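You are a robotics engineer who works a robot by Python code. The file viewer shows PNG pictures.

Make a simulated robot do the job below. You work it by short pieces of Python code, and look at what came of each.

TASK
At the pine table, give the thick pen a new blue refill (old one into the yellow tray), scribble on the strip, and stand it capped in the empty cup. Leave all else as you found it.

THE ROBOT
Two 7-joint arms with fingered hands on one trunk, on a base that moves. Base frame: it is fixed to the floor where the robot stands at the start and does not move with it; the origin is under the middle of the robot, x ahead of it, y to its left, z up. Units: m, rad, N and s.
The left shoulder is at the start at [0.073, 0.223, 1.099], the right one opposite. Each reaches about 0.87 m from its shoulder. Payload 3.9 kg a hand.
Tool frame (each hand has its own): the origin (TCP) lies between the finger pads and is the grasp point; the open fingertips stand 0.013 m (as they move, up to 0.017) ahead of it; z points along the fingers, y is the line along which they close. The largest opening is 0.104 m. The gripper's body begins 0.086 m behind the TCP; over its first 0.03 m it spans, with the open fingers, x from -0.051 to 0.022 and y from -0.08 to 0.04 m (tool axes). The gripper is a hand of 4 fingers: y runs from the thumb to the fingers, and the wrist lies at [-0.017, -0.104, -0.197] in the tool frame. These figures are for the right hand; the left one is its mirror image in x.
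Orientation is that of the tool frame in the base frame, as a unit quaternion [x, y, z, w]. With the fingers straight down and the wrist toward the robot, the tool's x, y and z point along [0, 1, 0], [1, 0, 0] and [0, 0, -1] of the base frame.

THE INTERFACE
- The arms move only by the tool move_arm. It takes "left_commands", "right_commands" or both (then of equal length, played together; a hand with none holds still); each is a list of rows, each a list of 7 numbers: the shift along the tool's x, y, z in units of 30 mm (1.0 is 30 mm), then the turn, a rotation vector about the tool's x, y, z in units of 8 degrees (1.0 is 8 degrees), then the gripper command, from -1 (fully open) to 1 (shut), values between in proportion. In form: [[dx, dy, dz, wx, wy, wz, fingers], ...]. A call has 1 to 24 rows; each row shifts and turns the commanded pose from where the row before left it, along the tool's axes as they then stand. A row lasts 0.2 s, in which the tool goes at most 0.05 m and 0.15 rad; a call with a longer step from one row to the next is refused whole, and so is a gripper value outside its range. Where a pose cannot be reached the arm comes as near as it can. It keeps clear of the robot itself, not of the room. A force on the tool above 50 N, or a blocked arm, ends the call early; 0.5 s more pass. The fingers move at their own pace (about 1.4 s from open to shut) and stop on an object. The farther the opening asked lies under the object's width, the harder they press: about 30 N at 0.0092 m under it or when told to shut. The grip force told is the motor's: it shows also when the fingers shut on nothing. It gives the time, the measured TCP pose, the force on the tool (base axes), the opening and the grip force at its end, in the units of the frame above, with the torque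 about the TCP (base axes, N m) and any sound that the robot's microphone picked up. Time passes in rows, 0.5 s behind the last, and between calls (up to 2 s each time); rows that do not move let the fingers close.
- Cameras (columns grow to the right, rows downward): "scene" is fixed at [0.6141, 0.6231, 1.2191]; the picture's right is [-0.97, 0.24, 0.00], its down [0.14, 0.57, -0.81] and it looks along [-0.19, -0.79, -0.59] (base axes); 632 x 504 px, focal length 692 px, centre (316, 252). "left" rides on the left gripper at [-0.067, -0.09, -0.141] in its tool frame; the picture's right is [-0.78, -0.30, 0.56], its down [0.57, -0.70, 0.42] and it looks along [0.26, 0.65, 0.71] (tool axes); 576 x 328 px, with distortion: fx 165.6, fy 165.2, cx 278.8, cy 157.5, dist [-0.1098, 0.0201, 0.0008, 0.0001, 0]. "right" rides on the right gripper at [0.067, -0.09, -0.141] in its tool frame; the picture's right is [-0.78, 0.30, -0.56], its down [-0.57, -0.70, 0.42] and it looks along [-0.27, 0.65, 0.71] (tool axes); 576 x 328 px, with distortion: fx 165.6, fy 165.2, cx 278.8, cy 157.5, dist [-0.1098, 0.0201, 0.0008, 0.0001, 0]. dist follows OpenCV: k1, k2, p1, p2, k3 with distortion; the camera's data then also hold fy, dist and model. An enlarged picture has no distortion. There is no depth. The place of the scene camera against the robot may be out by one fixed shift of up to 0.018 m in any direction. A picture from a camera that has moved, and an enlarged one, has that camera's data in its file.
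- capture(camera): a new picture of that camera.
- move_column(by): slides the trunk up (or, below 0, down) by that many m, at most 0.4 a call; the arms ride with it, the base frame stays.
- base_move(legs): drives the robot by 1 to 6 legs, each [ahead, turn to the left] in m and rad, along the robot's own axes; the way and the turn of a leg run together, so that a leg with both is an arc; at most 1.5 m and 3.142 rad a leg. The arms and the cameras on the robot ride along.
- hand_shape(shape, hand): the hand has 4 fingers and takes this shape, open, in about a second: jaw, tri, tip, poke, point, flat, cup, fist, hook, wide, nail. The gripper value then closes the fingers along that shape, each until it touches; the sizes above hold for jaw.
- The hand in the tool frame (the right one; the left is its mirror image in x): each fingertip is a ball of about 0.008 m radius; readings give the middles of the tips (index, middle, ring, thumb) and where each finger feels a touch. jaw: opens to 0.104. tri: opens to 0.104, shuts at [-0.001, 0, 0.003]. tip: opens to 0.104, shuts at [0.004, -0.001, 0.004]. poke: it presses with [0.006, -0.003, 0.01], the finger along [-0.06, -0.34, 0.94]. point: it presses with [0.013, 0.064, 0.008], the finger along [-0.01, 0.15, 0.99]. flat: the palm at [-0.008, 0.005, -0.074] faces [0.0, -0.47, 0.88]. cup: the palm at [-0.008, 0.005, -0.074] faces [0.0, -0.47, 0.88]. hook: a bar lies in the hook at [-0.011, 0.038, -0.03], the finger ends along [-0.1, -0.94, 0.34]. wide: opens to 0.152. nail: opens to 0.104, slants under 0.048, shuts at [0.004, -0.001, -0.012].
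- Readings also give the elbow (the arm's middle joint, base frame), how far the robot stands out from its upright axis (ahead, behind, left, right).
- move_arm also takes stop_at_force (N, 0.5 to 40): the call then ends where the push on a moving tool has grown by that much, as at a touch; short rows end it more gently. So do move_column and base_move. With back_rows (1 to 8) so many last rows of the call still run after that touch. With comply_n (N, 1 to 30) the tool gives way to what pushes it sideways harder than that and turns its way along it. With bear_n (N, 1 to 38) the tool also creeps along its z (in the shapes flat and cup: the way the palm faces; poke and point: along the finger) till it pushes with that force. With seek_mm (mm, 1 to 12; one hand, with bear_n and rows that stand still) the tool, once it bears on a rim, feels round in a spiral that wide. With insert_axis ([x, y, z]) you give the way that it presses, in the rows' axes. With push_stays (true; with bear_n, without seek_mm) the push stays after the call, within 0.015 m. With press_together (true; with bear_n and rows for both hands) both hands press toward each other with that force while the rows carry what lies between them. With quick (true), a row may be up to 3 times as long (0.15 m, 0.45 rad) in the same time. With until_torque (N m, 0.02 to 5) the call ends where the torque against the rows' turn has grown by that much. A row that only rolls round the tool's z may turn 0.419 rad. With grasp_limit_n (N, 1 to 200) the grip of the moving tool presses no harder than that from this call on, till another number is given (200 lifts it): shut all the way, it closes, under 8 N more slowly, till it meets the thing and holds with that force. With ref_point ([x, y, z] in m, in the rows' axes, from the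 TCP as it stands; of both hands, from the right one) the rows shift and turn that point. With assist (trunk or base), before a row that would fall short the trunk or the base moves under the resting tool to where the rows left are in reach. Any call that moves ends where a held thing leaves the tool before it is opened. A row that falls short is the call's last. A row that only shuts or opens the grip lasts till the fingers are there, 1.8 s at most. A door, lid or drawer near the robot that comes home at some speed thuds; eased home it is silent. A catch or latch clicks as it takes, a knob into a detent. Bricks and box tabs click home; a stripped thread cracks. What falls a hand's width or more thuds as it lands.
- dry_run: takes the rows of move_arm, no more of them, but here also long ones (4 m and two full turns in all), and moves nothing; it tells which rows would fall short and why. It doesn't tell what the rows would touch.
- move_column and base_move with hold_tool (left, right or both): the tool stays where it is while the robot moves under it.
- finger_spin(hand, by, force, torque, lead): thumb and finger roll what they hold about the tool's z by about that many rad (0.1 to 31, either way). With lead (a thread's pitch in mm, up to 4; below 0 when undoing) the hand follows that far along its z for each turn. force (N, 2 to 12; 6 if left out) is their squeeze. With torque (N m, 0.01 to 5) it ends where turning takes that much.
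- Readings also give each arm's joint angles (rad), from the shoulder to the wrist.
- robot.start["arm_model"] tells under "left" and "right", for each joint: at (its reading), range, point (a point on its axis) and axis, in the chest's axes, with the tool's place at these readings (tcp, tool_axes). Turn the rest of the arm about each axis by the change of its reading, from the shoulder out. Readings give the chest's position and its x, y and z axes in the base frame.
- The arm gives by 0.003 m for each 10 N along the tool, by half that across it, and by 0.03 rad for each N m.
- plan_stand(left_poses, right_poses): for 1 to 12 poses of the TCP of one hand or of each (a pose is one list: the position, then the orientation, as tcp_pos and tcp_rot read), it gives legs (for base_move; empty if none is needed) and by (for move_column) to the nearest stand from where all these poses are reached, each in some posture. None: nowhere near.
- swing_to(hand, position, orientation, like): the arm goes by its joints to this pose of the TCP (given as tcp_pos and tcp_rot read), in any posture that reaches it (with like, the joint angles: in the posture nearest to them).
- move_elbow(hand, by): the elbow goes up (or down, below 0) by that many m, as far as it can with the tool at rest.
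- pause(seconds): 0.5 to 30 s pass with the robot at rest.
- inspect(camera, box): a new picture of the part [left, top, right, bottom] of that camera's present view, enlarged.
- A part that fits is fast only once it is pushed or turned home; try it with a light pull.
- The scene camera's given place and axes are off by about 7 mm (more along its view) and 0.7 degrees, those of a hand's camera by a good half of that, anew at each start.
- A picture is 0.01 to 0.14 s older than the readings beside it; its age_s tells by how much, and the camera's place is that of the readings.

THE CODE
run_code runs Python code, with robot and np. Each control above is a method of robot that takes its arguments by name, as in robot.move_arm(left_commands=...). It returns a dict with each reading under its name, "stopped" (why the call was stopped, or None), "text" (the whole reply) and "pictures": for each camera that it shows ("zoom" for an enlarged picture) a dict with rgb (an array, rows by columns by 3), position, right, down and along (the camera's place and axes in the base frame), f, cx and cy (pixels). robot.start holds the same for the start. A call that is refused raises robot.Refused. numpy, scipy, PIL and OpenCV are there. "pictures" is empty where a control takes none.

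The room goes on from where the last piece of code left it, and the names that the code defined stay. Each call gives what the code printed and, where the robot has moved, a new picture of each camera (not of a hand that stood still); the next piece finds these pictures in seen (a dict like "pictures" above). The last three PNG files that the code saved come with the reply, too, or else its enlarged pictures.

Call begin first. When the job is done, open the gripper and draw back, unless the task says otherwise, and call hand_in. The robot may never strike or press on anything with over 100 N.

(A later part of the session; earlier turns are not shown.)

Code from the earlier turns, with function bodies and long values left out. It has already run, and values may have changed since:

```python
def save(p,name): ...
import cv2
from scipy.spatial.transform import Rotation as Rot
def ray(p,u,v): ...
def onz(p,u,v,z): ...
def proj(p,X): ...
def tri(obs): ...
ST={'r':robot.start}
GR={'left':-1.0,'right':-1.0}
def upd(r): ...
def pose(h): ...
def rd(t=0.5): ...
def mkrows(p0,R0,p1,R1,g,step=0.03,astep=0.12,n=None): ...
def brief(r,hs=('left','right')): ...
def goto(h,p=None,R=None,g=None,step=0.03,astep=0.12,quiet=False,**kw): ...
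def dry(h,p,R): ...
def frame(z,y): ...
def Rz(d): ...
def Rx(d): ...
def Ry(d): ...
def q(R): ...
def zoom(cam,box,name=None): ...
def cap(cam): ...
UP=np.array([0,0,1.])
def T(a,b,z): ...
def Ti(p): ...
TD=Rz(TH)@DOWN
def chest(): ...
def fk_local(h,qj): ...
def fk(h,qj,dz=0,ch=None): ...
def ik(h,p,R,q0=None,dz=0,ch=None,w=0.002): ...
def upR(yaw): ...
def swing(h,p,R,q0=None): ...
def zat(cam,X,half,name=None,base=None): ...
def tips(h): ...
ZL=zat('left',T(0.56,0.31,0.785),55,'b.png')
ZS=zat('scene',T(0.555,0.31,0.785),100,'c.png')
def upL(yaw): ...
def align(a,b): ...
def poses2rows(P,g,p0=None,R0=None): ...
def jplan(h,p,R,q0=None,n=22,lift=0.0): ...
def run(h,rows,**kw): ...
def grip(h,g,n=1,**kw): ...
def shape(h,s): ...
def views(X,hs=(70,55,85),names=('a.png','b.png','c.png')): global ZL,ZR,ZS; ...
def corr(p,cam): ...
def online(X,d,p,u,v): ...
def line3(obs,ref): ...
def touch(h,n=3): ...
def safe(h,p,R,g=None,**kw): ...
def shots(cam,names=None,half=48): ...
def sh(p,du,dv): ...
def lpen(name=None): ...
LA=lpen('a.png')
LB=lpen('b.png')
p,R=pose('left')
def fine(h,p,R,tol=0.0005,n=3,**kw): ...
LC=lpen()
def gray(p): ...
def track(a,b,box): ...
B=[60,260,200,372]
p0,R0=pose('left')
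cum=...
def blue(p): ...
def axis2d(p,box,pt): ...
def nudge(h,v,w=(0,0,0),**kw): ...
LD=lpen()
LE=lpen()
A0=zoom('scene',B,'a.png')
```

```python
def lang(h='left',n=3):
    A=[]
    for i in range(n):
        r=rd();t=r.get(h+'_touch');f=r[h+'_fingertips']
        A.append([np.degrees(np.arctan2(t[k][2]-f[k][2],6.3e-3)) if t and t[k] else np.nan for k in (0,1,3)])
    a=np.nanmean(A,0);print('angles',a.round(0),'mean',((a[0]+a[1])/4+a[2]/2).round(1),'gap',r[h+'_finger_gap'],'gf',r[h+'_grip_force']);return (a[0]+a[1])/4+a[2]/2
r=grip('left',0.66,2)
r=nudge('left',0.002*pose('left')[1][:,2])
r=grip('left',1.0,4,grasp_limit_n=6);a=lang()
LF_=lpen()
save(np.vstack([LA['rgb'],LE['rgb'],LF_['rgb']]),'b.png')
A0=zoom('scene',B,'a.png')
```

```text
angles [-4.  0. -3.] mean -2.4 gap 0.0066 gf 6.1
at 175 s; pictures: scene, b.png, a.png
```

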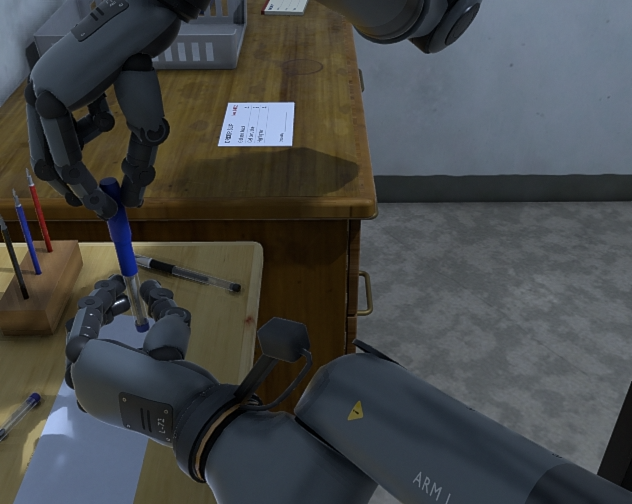

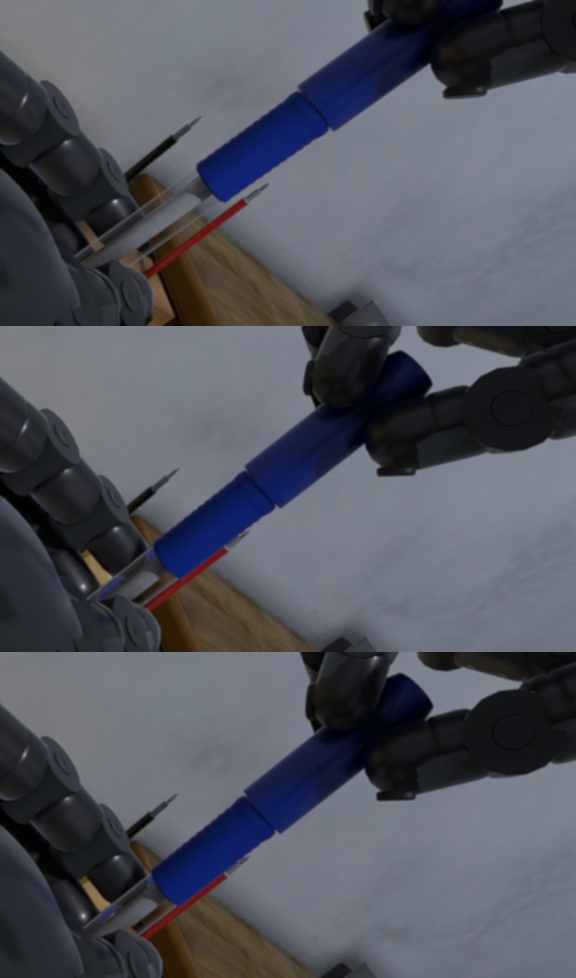

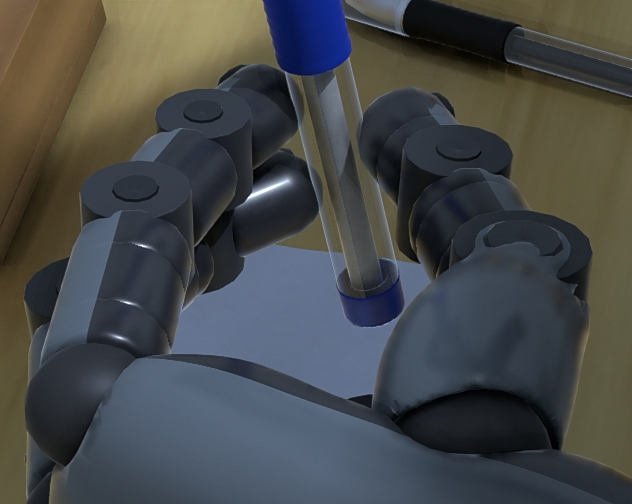

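```python
r=grip('left',1.0,3,grasp_limit_n=18);a=lang(n=2)
dd=T(0.025,-0.045,1);dd/=np.linalg.norm(dd)
for i in range(5):
    r=nudge('right',0.002*dd)
    print(r['right_contact_force'],r['left_contact_force'],r['right_grip_force'],r['right_finger_gap'],r.get('sound'),r['stopped'],[l for l in r['text'].split('\n') if 'sound' in l or 'heard' in l])
LG=lpen('b.png')
views(pose('left')[0]+0.05*UP,(0,0,85))
```

```text
angles [-16.  -8. -28.] mean -20.0 gap 0.0058 gf 18.2
[0.4, -0.1, -2.3] [0.7, 0.6, 2.7] 12.1 0.0046 None None []
[1.5, -0.2, -4.0] [-0.4, 0.0, 2.9] 17.7 0.0049 None None []
[0.4, 0.0, -5.9] [0.0, -0.1, 6.2] 18.5 0.0033 None None []
[0.3, 0.7, 0.1] [0.1, -0.6, -0.4] 12.5 0.0033 None None ['heard: pop']
[0.7, 1.0, -0.1] [-0.1, -0.5, 0.4] 12.4 0.0039 None None []
at 179 s; pictures: scene, right, b.png, c.png
```

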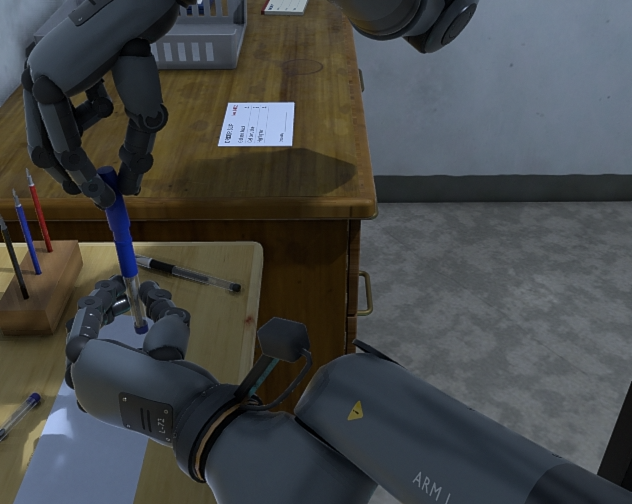

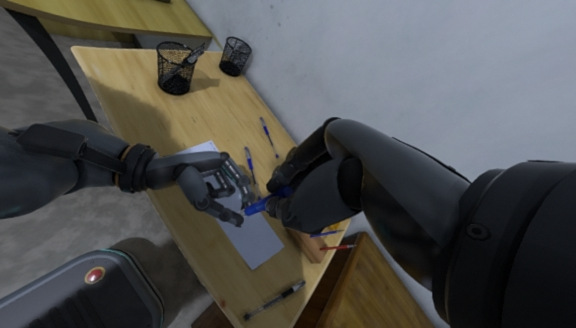

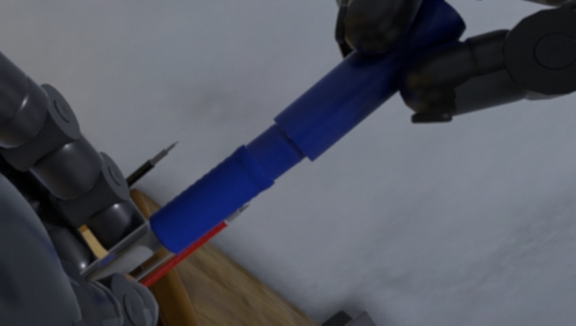

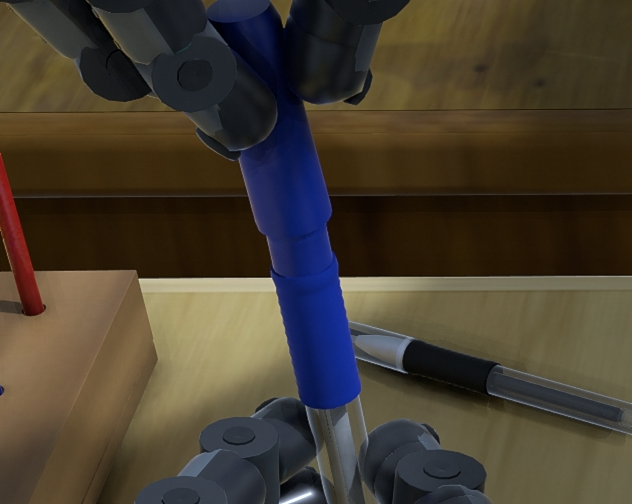

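```python
r=grip('left',1.0,2,grasp_limit_n=8);a=lang(n=2)
p,R=pose('right')
r=goto('right',p+0.045*dd,R,step=0.005,grasp_limit_n=8,stop_at_force=5)
LG=lpen('b.png')
views(pose('left')[0]+0.065*UP,(0,0,60))
ZR=zat('right',pose('left')[0]+0.075*UP,50,'a.png')
a=lang(n=1)
```

```text
angles [-3.  5. -9.] mean -3.7 gap 0.0051 gf 7.7
right p [0.6488 0.1686 1.0188] q [ 0.625  0.78   0.021 -0.017] F [-0.3, 0.8, -0.2] T [-0.02, 0.01, 0.01] gap 0.0032 gf 5.5
  > left_touch: [[-0.0081, 0.0032, 0.0054], [0.0115, 0.0003, 0.0044], -, [0.0004, -0.0082, 0.003]]
  > right_touch: [[0.0044, 0.0036, 0.0038], [-0.0068, 0.0067, 0.0038], -, [0.0002, -0.0059, 0.0026]]
  err mm [ 1.0331 -0.0848 -0.0405] deg 0.0
angles [  9.   9. -10.] mean -0.4 gap 0.0045 gf 7.6
at 184 s; pictures: scene, right, b.png, c.png, a.png
```

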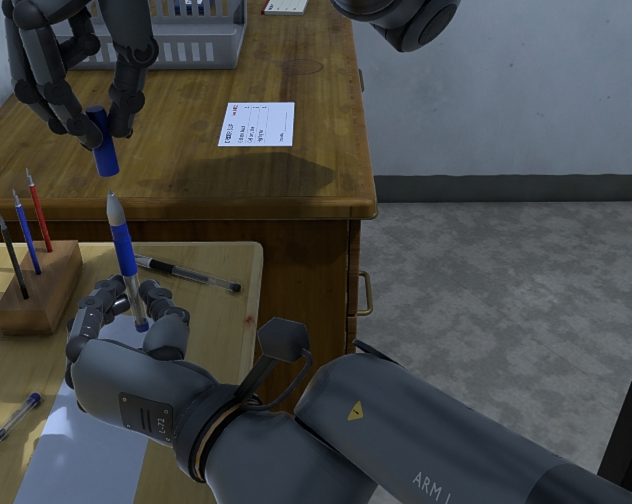

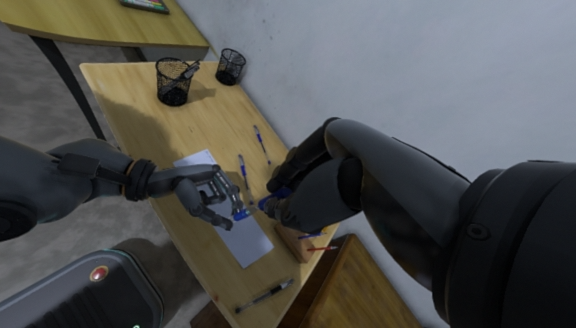

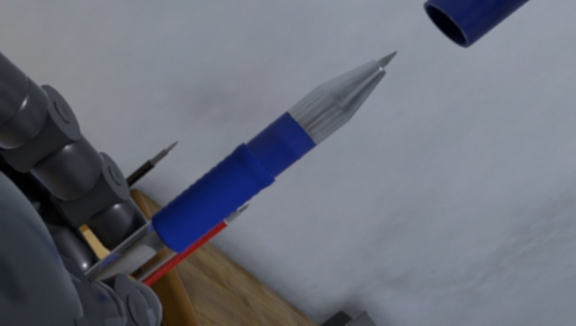

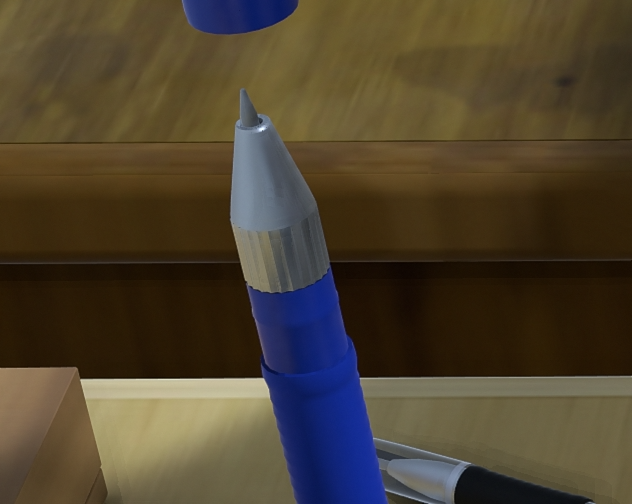

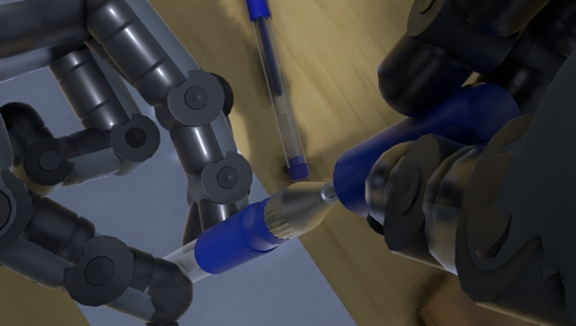

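```python
p,R=pose('right')
Rv=align(dd,UP)@R
Rv=Rz(-15)@Rv
r=safe('right',T(0.62,0.20,1.0),Rv)
r=safe('right',T(0.645,0.15,0.81),Rv)
p,R=pose('right')
views(p-0.02*UP,(55,50,55))
print(r['right_joint angles'])
def vert(p,X,L=0.04):
    a=proj(p,X+L/2*UP);b=proj(p,X-L/2*UP);return a.round(0),b.round(0),np.degrees(np.arctan2(*(b-a))).round(1)
for z in (ZR,ZL,ZS):print(vert(z,p-0.02*UP))
```

```text
right p [0.6485 0.0641 1.0001] q [0.723 0.691 0.006 0.003] F [0.1, -0.6, 0.4] T [-0.01, -0.02, 0.0] gap 0.0032 gf 6.0
  > left_touch: [[-0.0078, 0.0033, 0.0052], [0.0112, 0.0018, 0.0049], -, [0.0016, -0.008, 0.0025]]
  > right_touch: [[0.0037, 0.0039, 0.0047], [-0.0079, 0.007, 0.0044], -, [0.0001, -0.0062, 0.0032]]
  err mm [0.1257 0.7697 0.1   ] deg 0.31
right p [0.6616 0.009  0.8088] q [0.722 0.692 0.007 0.007] F [-0.7, -0.1, -0.4] T [0.0, -0.02, 0.03] gap 0.0032 gf 5.4
  > left_touch: [[-0.0076, 0.0027, 0.0031], [0.0105, 0.0016, 0.005], -, [0.0011, -0.0079, 0.0026]]
  > right_touch: [[0.0044, 0.0028, 0.0035], [-0.0065, 0.007, 0.0044], -, [0.0002, -0.0055, 0.0034]]
  err mm [-0.549  -0.1522 -1.2   ] deg 0.27
[-0.028, 0.559, -0.637, 1.927, 0.031, -0.995, 0.668]
(array([338., 131.]), array([248., 181.]), np.float64(-60.8))
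(array([325., 126.]), array([246., 181.]), np.float64(-55.4))
(array([297., 163.]), array([331., 339.]), np.float64(10.9))
at 187 s; pictures: scene, right, a.png, b.png, c.png
```

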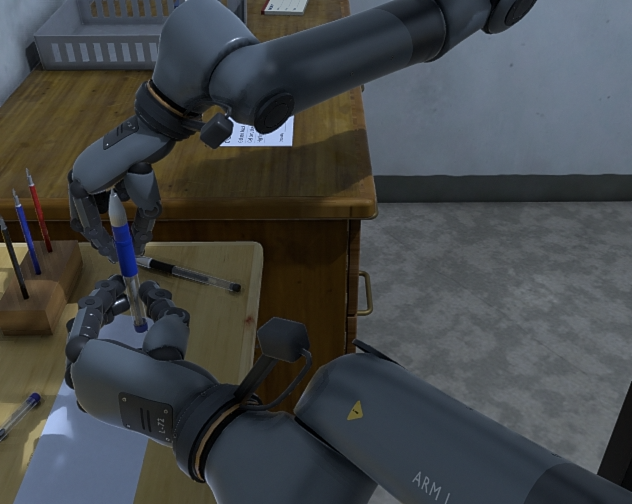

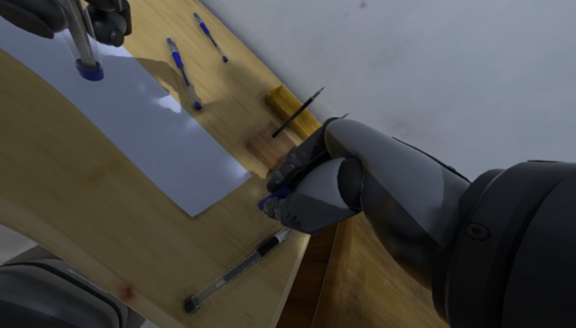

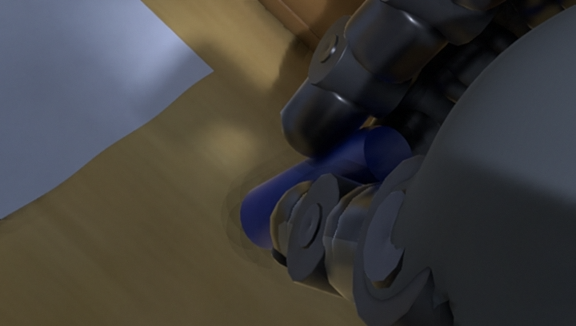

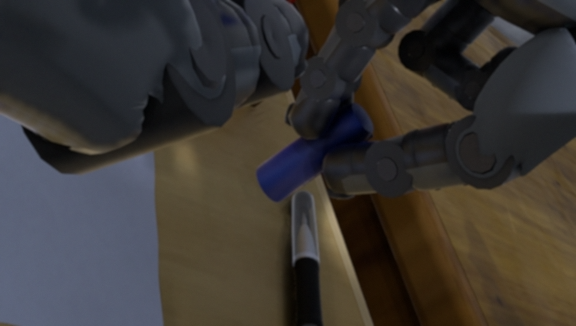

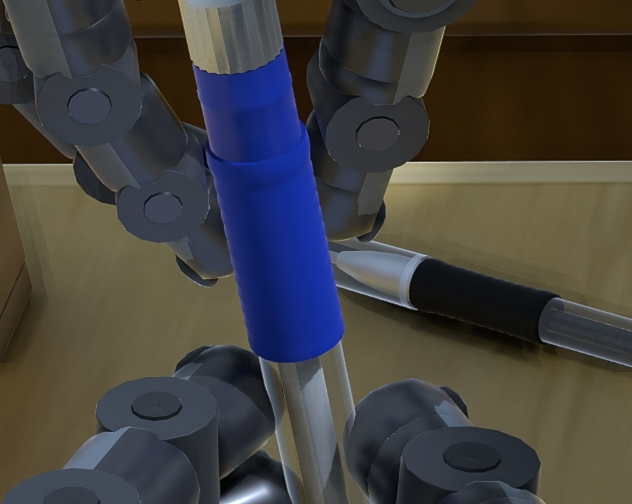

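```python
pl,Rl=pose('left');Rl=align(dd,UP)@Rl;RLW=Rl.copy()
r=safe('left',T(0.545,0.37,0.87),Rl,quiet=True)
p,R=pose('right')
r=goto('right',T(0.645,0.15,0.775),Rv,step=0.0015,stop_at_force=1.2)
r=rd();brief(r,('right',))
views(pose('right')[0]-0.02*UP,(55,48,55))
```

```text
right p [0.6641 0.0076 0.7814] q [0.722 0.692 0.007 0.007] F [0.0, 0.6, 0.2] T [-0.01, 0.04, 0.04] gap 0.0036 gf 6.0
STOPPED stopped in row 21 (right hand): the force on the tool changed by as much as was asked; the commanded pose now lies on the row's line, as far along as the tool got
  > left_touch: [[-0.008, 0.0016, 0.003], [0.0113, 0.0006, 0.0042], -, [0.001, -0.0095, 0.0023]]
  > right_touch: [[0.0037, 0.0034, 0.0047], [-0.0071, 0.0069, 0.0051], -, [0.0002, -0.0066, 0.0035]]
  err mm [ 1.951  -1.5522  6.4   ] deg 0.27
right p [0.6642 0.0075 0.7814] q [0.722 0.692 0.007 0.007] F [-0.4, 0.5, 0.4] T [0.01, 0.01, -0.02] gap 0.0036 gf 5.3
  > left_touch: [[-0.0077, 0.0026, 0.0045], [0.0109, 0.0014, 0.004], -, [0.0013, -0.0096, 0.0019]]
  > right_touch: [[0.0032, 0.0041, 0.0041], [-0.0079, 0.0068, 0.0046], -, [-0.0006, -0.0056, 0.004]]
at 193 s; pictures: scene, right, left, a.png, b.png, c.png
```

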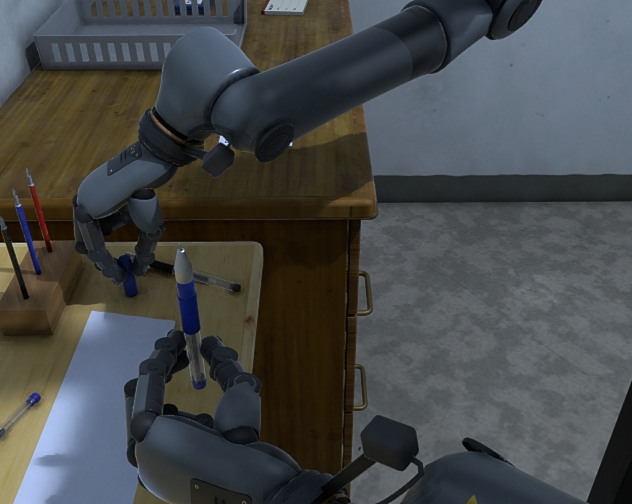

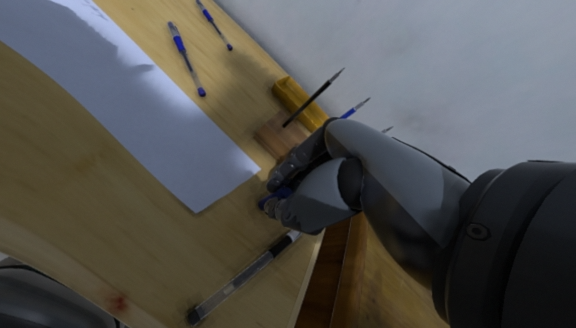

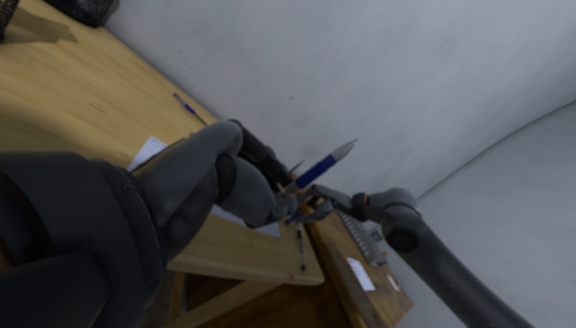

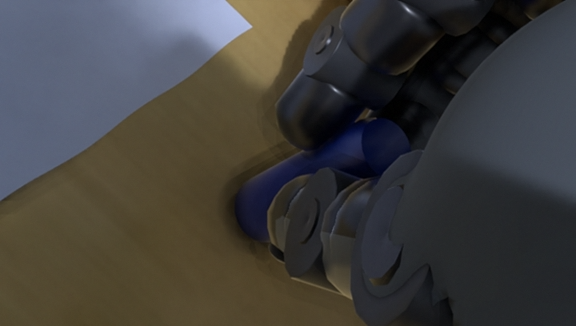

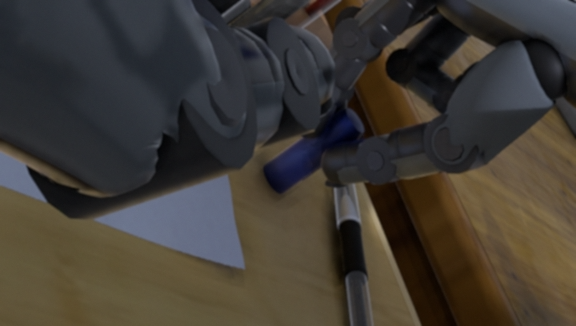

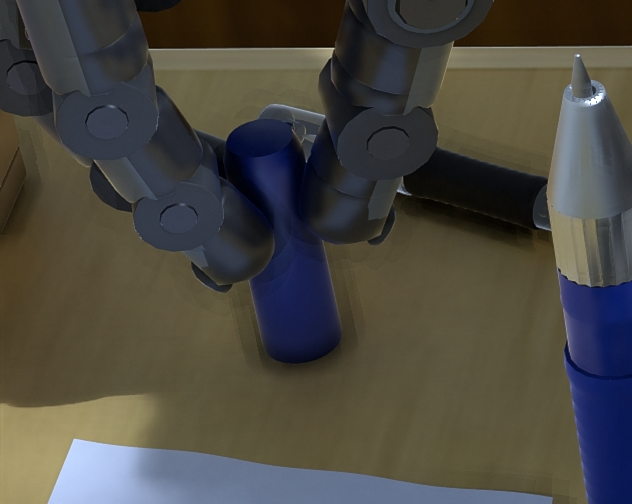

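```python
for i in range(3):
    r=nudge('right',-0.0006*UP);r=rd(0.6);print(r['right_mean force'],r['right_tcp_pos'])
    if r['right_mean force'][2]>0.6:break
CAPPOSE=pose('right')
rows=[[0,0,0,0,0,0,g] for g in (0.86,0.8,0.75,0.7,0.6,0.5,0.45)];GR['right']=0.45
r=upd(robot.move_arm(right_commands=rows));brief(r,('right',))
views(pose('right')[0]-0.02*UP,(0,0,55),(None,None,'a.png'))
p,R=pose('right')
r=goto('right',p+0.05*UP,R,step=0.01)
views(p-0.02*UP,(50,0,55),('b.png',None,'c.png'))
```

```text
[-0.22, 0.0, 0.37] [0.6642, 0.0075, 0.7814]
[0.38, -0.29, 1.86] [0.6622, 0.008, 0.7822]
right p [0.6617 0.0078 0.7803] q [0.722 0.692 0.008 0.008] F [-0.2, -0.2, -0.4] T [0.0, 0.04, 0.0] gap 0.0251 gf 0.1
  > left_touch: [[-0.0079, 0.0021, 0.0037], [0.0108, 0.001, 0.0032], -, [0.0004, -0.0092, 0.0015]]
right p [0.6632 0.0085 0.8289] q [0.722 0.692 0.008 0.008] F [0.7, 0.0, 0.1] T [0.02, 0.03, 0.01] gap 0.0251 gf 0.2
  > left_touch: [[-0.008, 0.0018, 0.0037], [0.0105, 0.001, 0.0041], -, [0.0011, -0.0089, 0.0018]]
  err mm [ 1.5  0.7 -1.4] deg 0.0
at 200 s; pictures: scene, right, a.png, b.png, c.png
```

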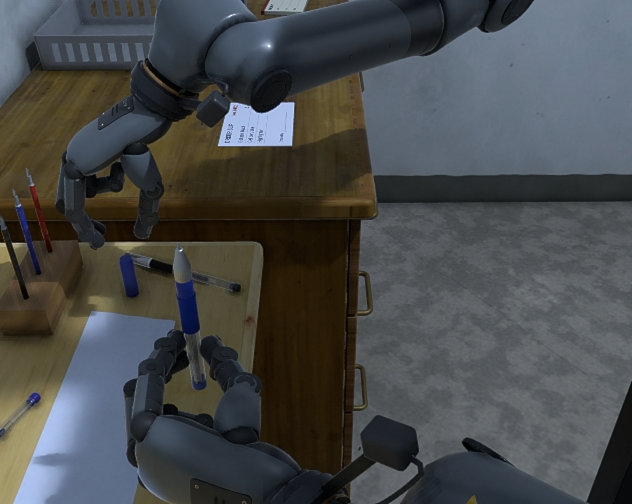

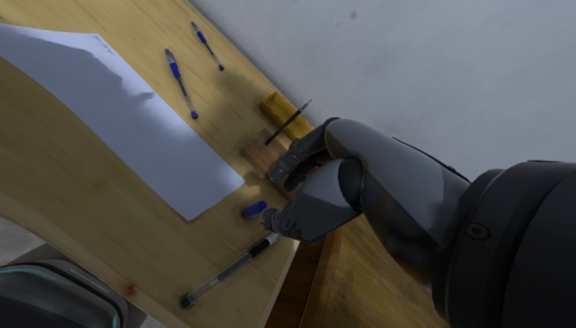

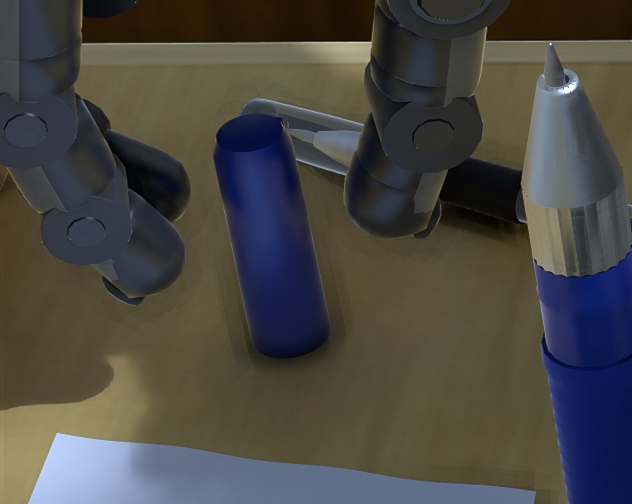

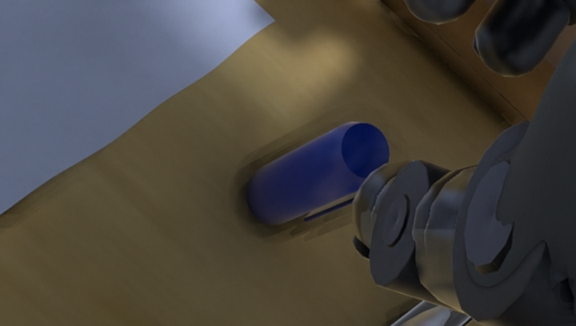

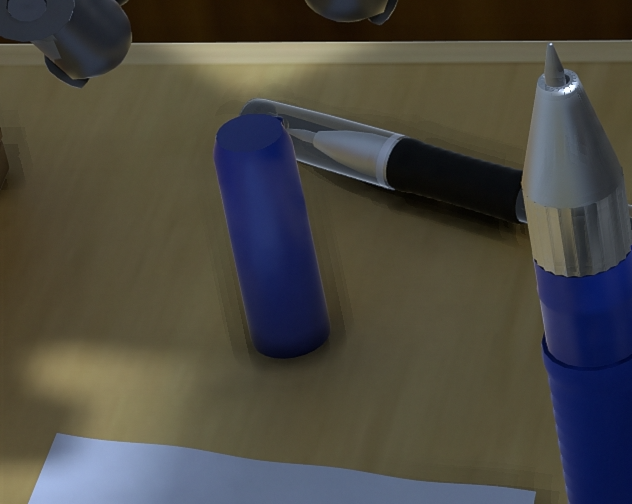

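```python
r=safe('right',T(0.63,0.19,0.98),Rz(15)@TD,quiet=True)
r=shape('right','tip');r=grip('right',0.5,1)
WL=T(0.595,0.305,0.86)
r=safe('left',WL,RLW,quiet=True)
RT=Rz(25)@TD
r=safe('right',T(0.595,0.30,0.975),RT)
def grid(p,name,step=50,marks=None,scale=1):
    a=np.asarray(p['rgb']).astype(np.uint8).copy()
    for m in marks or []:
        cv2.drawMarker(a,(int(round(m[0])),int(round(m[1]))),(255,0,0),cv2.MARKER_CROSS,9,1)
    save(a,name)
def look(X,hs=(55,60,60),marks=True):
    views(X,hs,(None,None,None))
    for z,nm in ((ZR,'a.png'),(ZL,'b.png'),(ZS,'c.png')):
        if z is not None: grid(z,nm)
look(T(0.595,0.30,0.94),(55,65,80))
r=ST['r'];print(r['right_fingertips'])
tp=tips('right')
for k in (0,3):print(proj(ZR,tp[k]),proj(ZL,tp[k]),proj(ZS,tp[k]))
```

```text
right p [0.6448 0.1675 0.9752] q [ 0.623  0.782 -0.002  0.004] F [-0.4, 0.2, -0.7] T [0.03, 0.01, -0.03] gap 0.0252 gf 0.1
  > left_touch: [[-0.0077, 0.0032, 0.0037], [0.0114, 0.0019, 0.0039], -, [0.0005, -0.008, 0.0028]]
  err mm [-0.4512  1.1394  0.2   ] deg 0.56
[[0.0086, 0.02, 0.0033], [-0.0112, -0.0031, -0.0447], [-0.0298, -0.0074, -0.0539], [-0.0001, -0.0217, 0.0025]]
[357.2766  29.1202] [323.9736   4.8937] [190.6177 154.8518]
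[330.2786 208.5522] [463.3641 141.5578] [406.3173  78.0762]
at 207 s; pictures: scene, right, left, a.png, b.png, c.png
```

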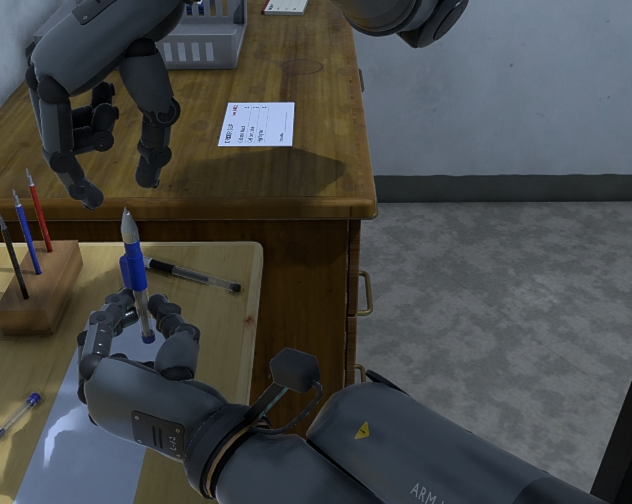

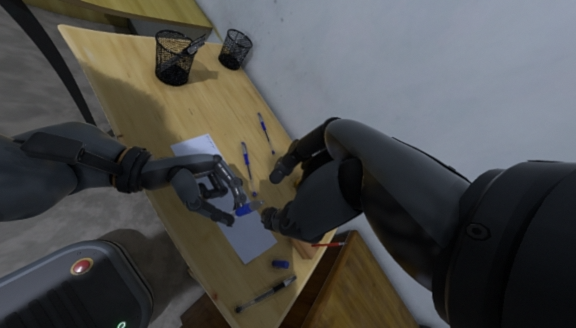

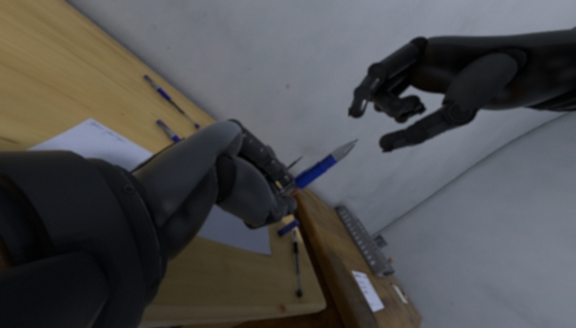

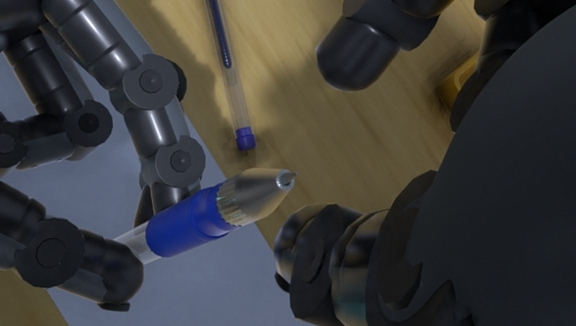

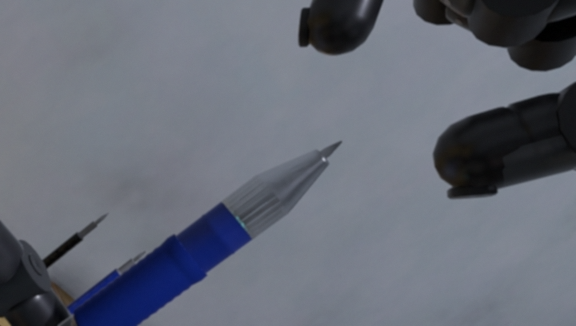

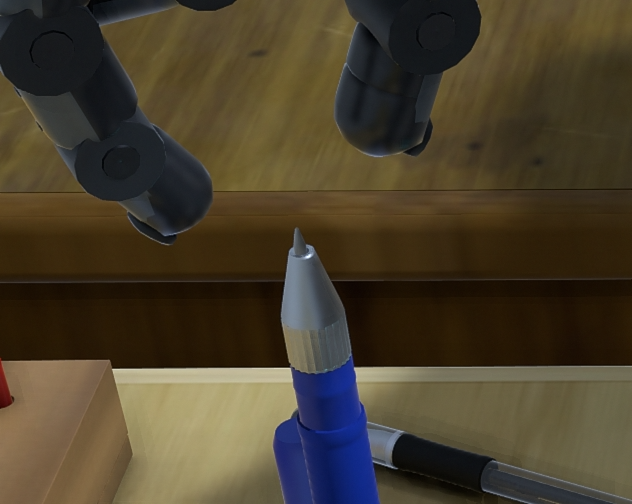

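```python
OFF={'left':(-0.0038,-0.0038,0),'right':(0,-0.004,0),'scene':(0.006,-0.005,0)}
def C3():return (corr(ZR,'right') if ZR else None,corr(ZL,'left') if ZL else None,corr(ZS,'scene') if ZS else None)
def t3(a=None,b=None,c=None,nm=''):
    cs=C3();X,e=tri([(p,*uv) for p,uv in zip(cs,(a,b,c)) if uv is not None])
    p,R=pose('right');print(nm,Ti(X),'res',(e*1000).round(1),'in right',(R.T@(X-p)*1000).round(1));return X
def l3(ref,a=None,b=None,c=None):
    cs=C3();X,d,res,s=line3([(p,*uv) for p,uv in zip(cs,(a,b,c)) if uv is not None],ref)
    print('axis',Ti(X),Ti(d),(res*1000).round(1),s.round(2));return X,d
bi=t3((350,58),(338,24),(171,192),'index');bt=t3(None,(466,155),(379,113),'thumb');print(proj(C3()[0],bt))
tip=t3((295,173),(342,141),(297,227),'tip')
kb=t3((228,204),(237,221),(322,358),'knurl base')
Xa,dd=l3(kb,((295,173),(120,254)),((342,141),(95,322)),((297,227),(346,500)))
print(np.linalg.norm(tip-kb))
```

```text
index [0.607  0.3171 0.9702] res [1.2 1.3 0.4] in right [ 9.2 18.3  5. ]
thumb [0.5749 0.2937 0.9712] res [1.4 1.4] in right [  1.7 -20.7   3.9]
[321.2086 221.126 ]
tip [0.5895 0.3032 0.9536] res [2.4 2.2 0.3] in right [ 4.2 -3.5 21.5]
knurl base [0.5882 0.304  0.9243] res [3.6 2.5 1.2] in right [ 5.7 -4.3 50.9]
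axis [0.5917 0.3015 0.9243] [-0.0121  0.0009  0.9999] [ 0.8 -1.7  1.2] [1.58 0.71 0.01]
0.029384597235529625
at 207 s; pictures: none, as the robot has not moved
```

```python
p,R=pose('right')
r=nudge('right',R@np.array([-0.0007,-0.002,0])-0.0415*UP,stop_at_force=2)
look(T(0.59,0.303,0.93),(45,48,55))
print(r['right_fingertips'],r['stopped'])
```

```text
[[0.0086, 0.02, 0.0033], [-0.0112, -0.0031, -0.0447], [-0.0298, -0.0074, -0.0539], [-0.0001, -0.0217, 0.0025]] None
at 209 s; pictures: scene, right, a.png, b.png, c.png
```

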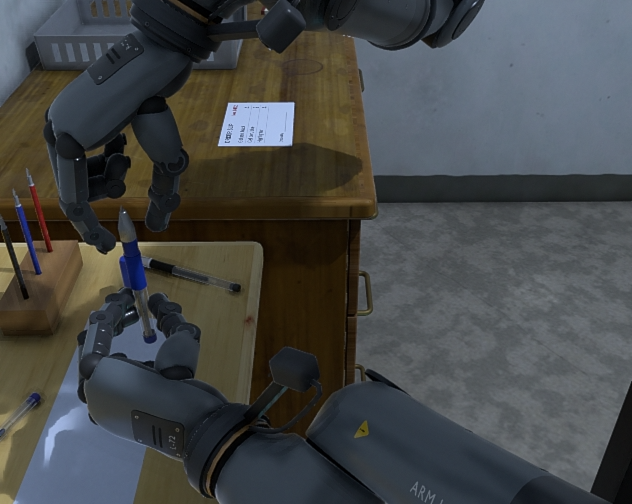

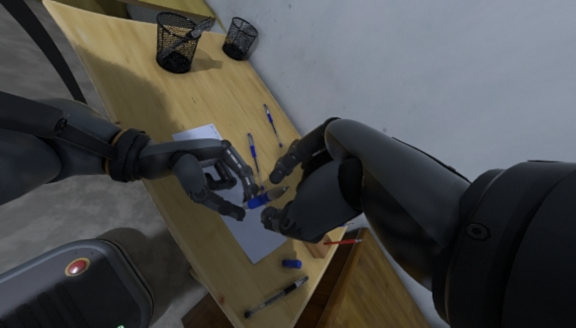

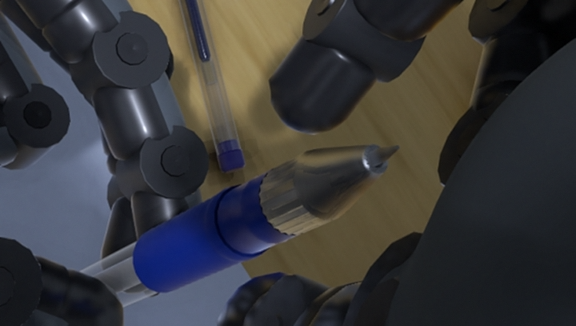

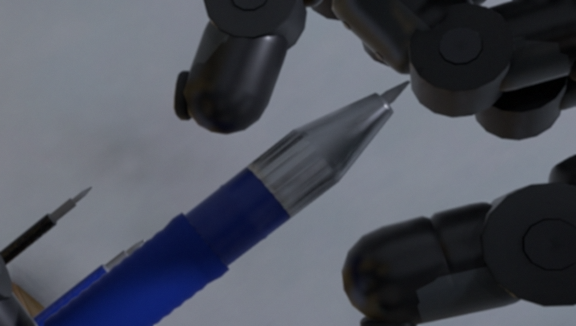

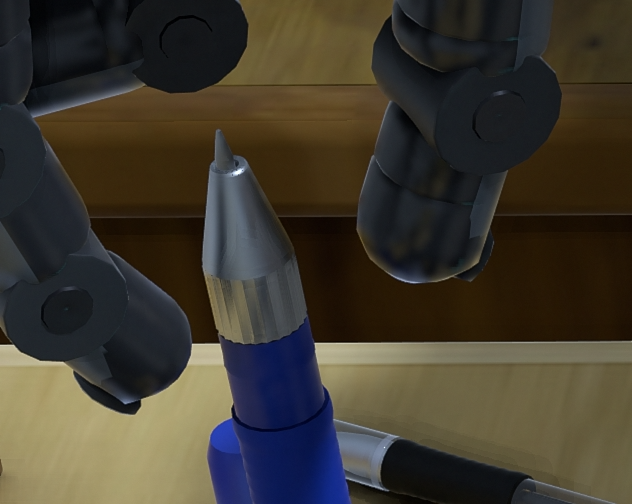

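```python
bi=t3((310,92),(226,93),(132,343),'index');bt=t3(None,(388,272),(416,225),'thumb');print(proj(C3()[0],bt))
tip=t3((398,147),(410,81),(218,129),'tip')
kc=t3((292,194),(290,174),(256.5,289),'knurl centre')
Xa,dd=l3(kc,((398,147),(95,290)),((410,81),(90,322)),((218,129),(297,500)))
p,R=pose('right');print('knurl-mid in tool',R.T@(kc-(bi+bt)/2)*1000)
a=lang(n=2)
```

```text
index [0.6056 0.3143 0.9302] res [1.3 1.4 0.5] in right [ 8.8 18.1  3.5]
thumb [0.573  0.2925 0.9323] res [0.8 0.8] in right [  2.9 -20.7   1.3]
[270.5245 290.3936]
tip [0.5937 0.3009 0.9542] res [1.4 1.7 0.8] in right [  1.6   1.8 -20.5]
knurl centre [0.5915 0.3024 0.9295] res [2.4 2.1 0.4] in right [4.  0.3 4.1]
axis [0.5942 0.3003 0.9295] [ 0.017  -0.0149  0.9997] [ 0.7 -1.6  1.1] [1.58 0.71 0.01]
knurl-mid in tool [-1.8321  1.6093  1.7414]
angles [ 6. 13. -5.] mean 2.3 gap 0.0077 gf 8.6
at 210 s; pictures: scene
```

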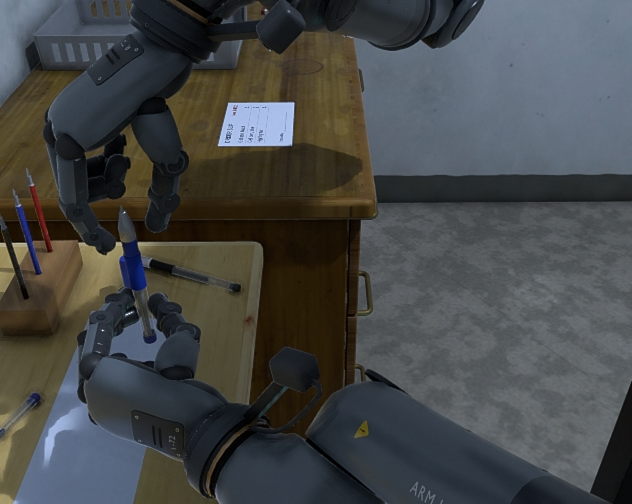

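```python
p,R=pose('right')
r=nudge('right',R@np.array([-0.0009,0.0016,0.0012]))
r=grip('left',1.0,2,grasp_limit_n=14)
r=grip('right',0.7,1)
r=grip('right',1.0,4,grasp_limit_n=5);touch('right',2);a=lang(n=1)
look(T(0.59,0.303,0.93),(45,48,55))
```

```text
index tip [7.9 9.7 4.9] touch-tip [-0.6 -5.4  0. ] ang 0.0
  thumb tip [ -0.7 -12.2   2.7] touch-tip [3.  6.2 0.6] ang 5.0
  gap 0.0017 gf 4.8 F [0.51, -0.57, -0.1]
angles [-7.  0. -7.] mean -5.4 gap 0.0057 gf 14.3
at 216 s; pictures: scene, right, a.png, b.png, c.png
```

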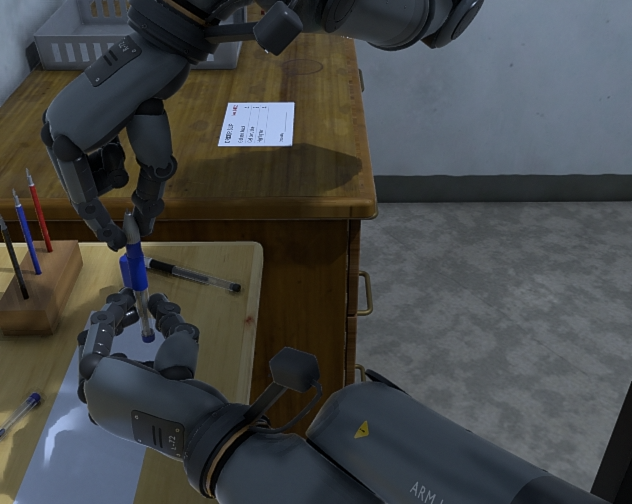

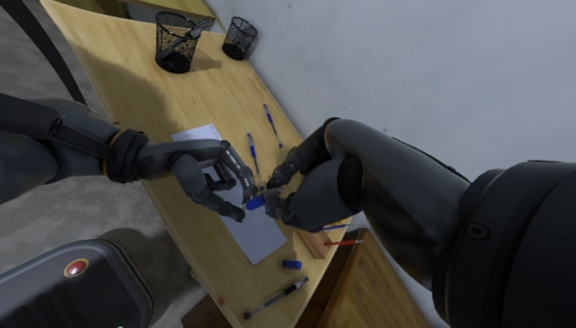

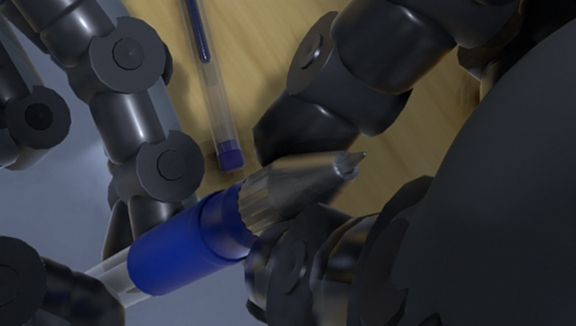

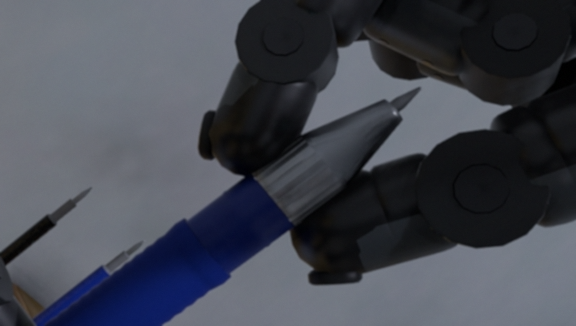

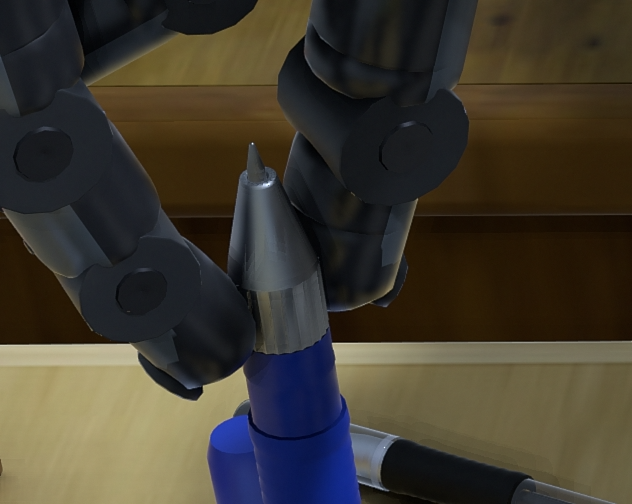

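```python
r=grip('right',0.72,2)
p,R=pose('right')
r=nudge('right',R@np.array([0.0015,0.0005,0.0]))
r=grip('right',1.0,4,grasp_limit_n=5);touch('right',2)
look(T(0.59,0.303,0.93),(0,48,55));ZL1,ZS1=ZL,ZS
r=upd(robot.finger_spin(hand='right',by=-3.0,force=6,lead=-1.0));print(r['text'])
look(T(0.59,0.303,0.93),(45,48,55))
save(np.vstack([ZL1['rgb'],ZL['rgb']]),'b.png');save(np.hstack([ZS1['rgb'],ZS['rgb']]),'c.png')
```

```text
index tip [7.  9.2 3.9] touch-tip [-1.3 -5.3 -0.1] ang -1.0
  thumb tip [ -0.5 -13.    3.4] touch-tip [ 1.4  6.4 -1. ] ang -9.0
  gap 0.006 gf 4.9 F [-0.09, 0.01, -0.05]
time: 243.3
left_tcp_pos: [0.6468, 0.1725, 0.8586]
left_tcp_rot: [0.533, 0.466, -0.499, 0.5]
left_contact_force: [1.2, 0.7, -0.5]
left_mean force: [1.08, -0.06, 0.02]
left_torque: [0.01, 0.07, 0.01]
left_finger_gap: 0.0047
left_grip_force: 14.0
left_shape: tri
left_fingertips: [[-0.0073, 0.0092, 0.0037], [0.011, 0.0063, 0.004], [0.0297, -0.0038, -0.064], [0.0003, -0.0141, 0.0022]]
left_touch: [[-0.0083, 0.0035, 0.0041], [0.0104, -0.0008, 0.0039], -, [0.0009, -0.0087, 0.0032]]
left_joint angles: [0.223, 0.77, -1.246, 1.728, 1.127, 0.623, 0.963]
left_elbow: [0.4321, 0.6276, 1.05]
right_tcp_pos: [0.6454, 0.1668, 0.9336]
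right_tcp_rot: [0.124, 0.992, 0.0, 0.004]
right_contact_force: [-0.5, 0.4, -0.5]
right_mean force: [-1.11, 0.11, -0.02]
right_torque: [0.01, 0.0, 0.03]
right_finger_gap: 0.0
right_grip_force: 3.0
right_shape: tip
right_fingertips: [[0.0072, 0.0048, 0.004], [-0.0104, -0.0033, -0.0515], [-0.0295, -0.0061, -0.0592], [0.0004, -0.0061, 0.0021]]
right_joint angles: [0.534, 0.726, -0.813, 2.096, 1.157, -1.194, -0.412]
right_elbow: [0.3601, -0.162, 1.0868]
trunk travel left (down, up): [-0.722, 0.218]
robot x, y, heading: [0.2114, 0.2626, -0.209]
stands out: [0.503, 0.242, 0.474, 0.459]
chest position: [0.2104, 0.2623, 1.2691]
chest axes: [[0.979, -0.204, -0.0001], [0.204, 0.979, 0.0], [0.0001, 0.0, 1.0]]
fingers rolled: -2.827
strokes: 4
stopped: the grip shut on nothing
at 243 s; pictures: scene, right, a.png, b.png, c.png
```

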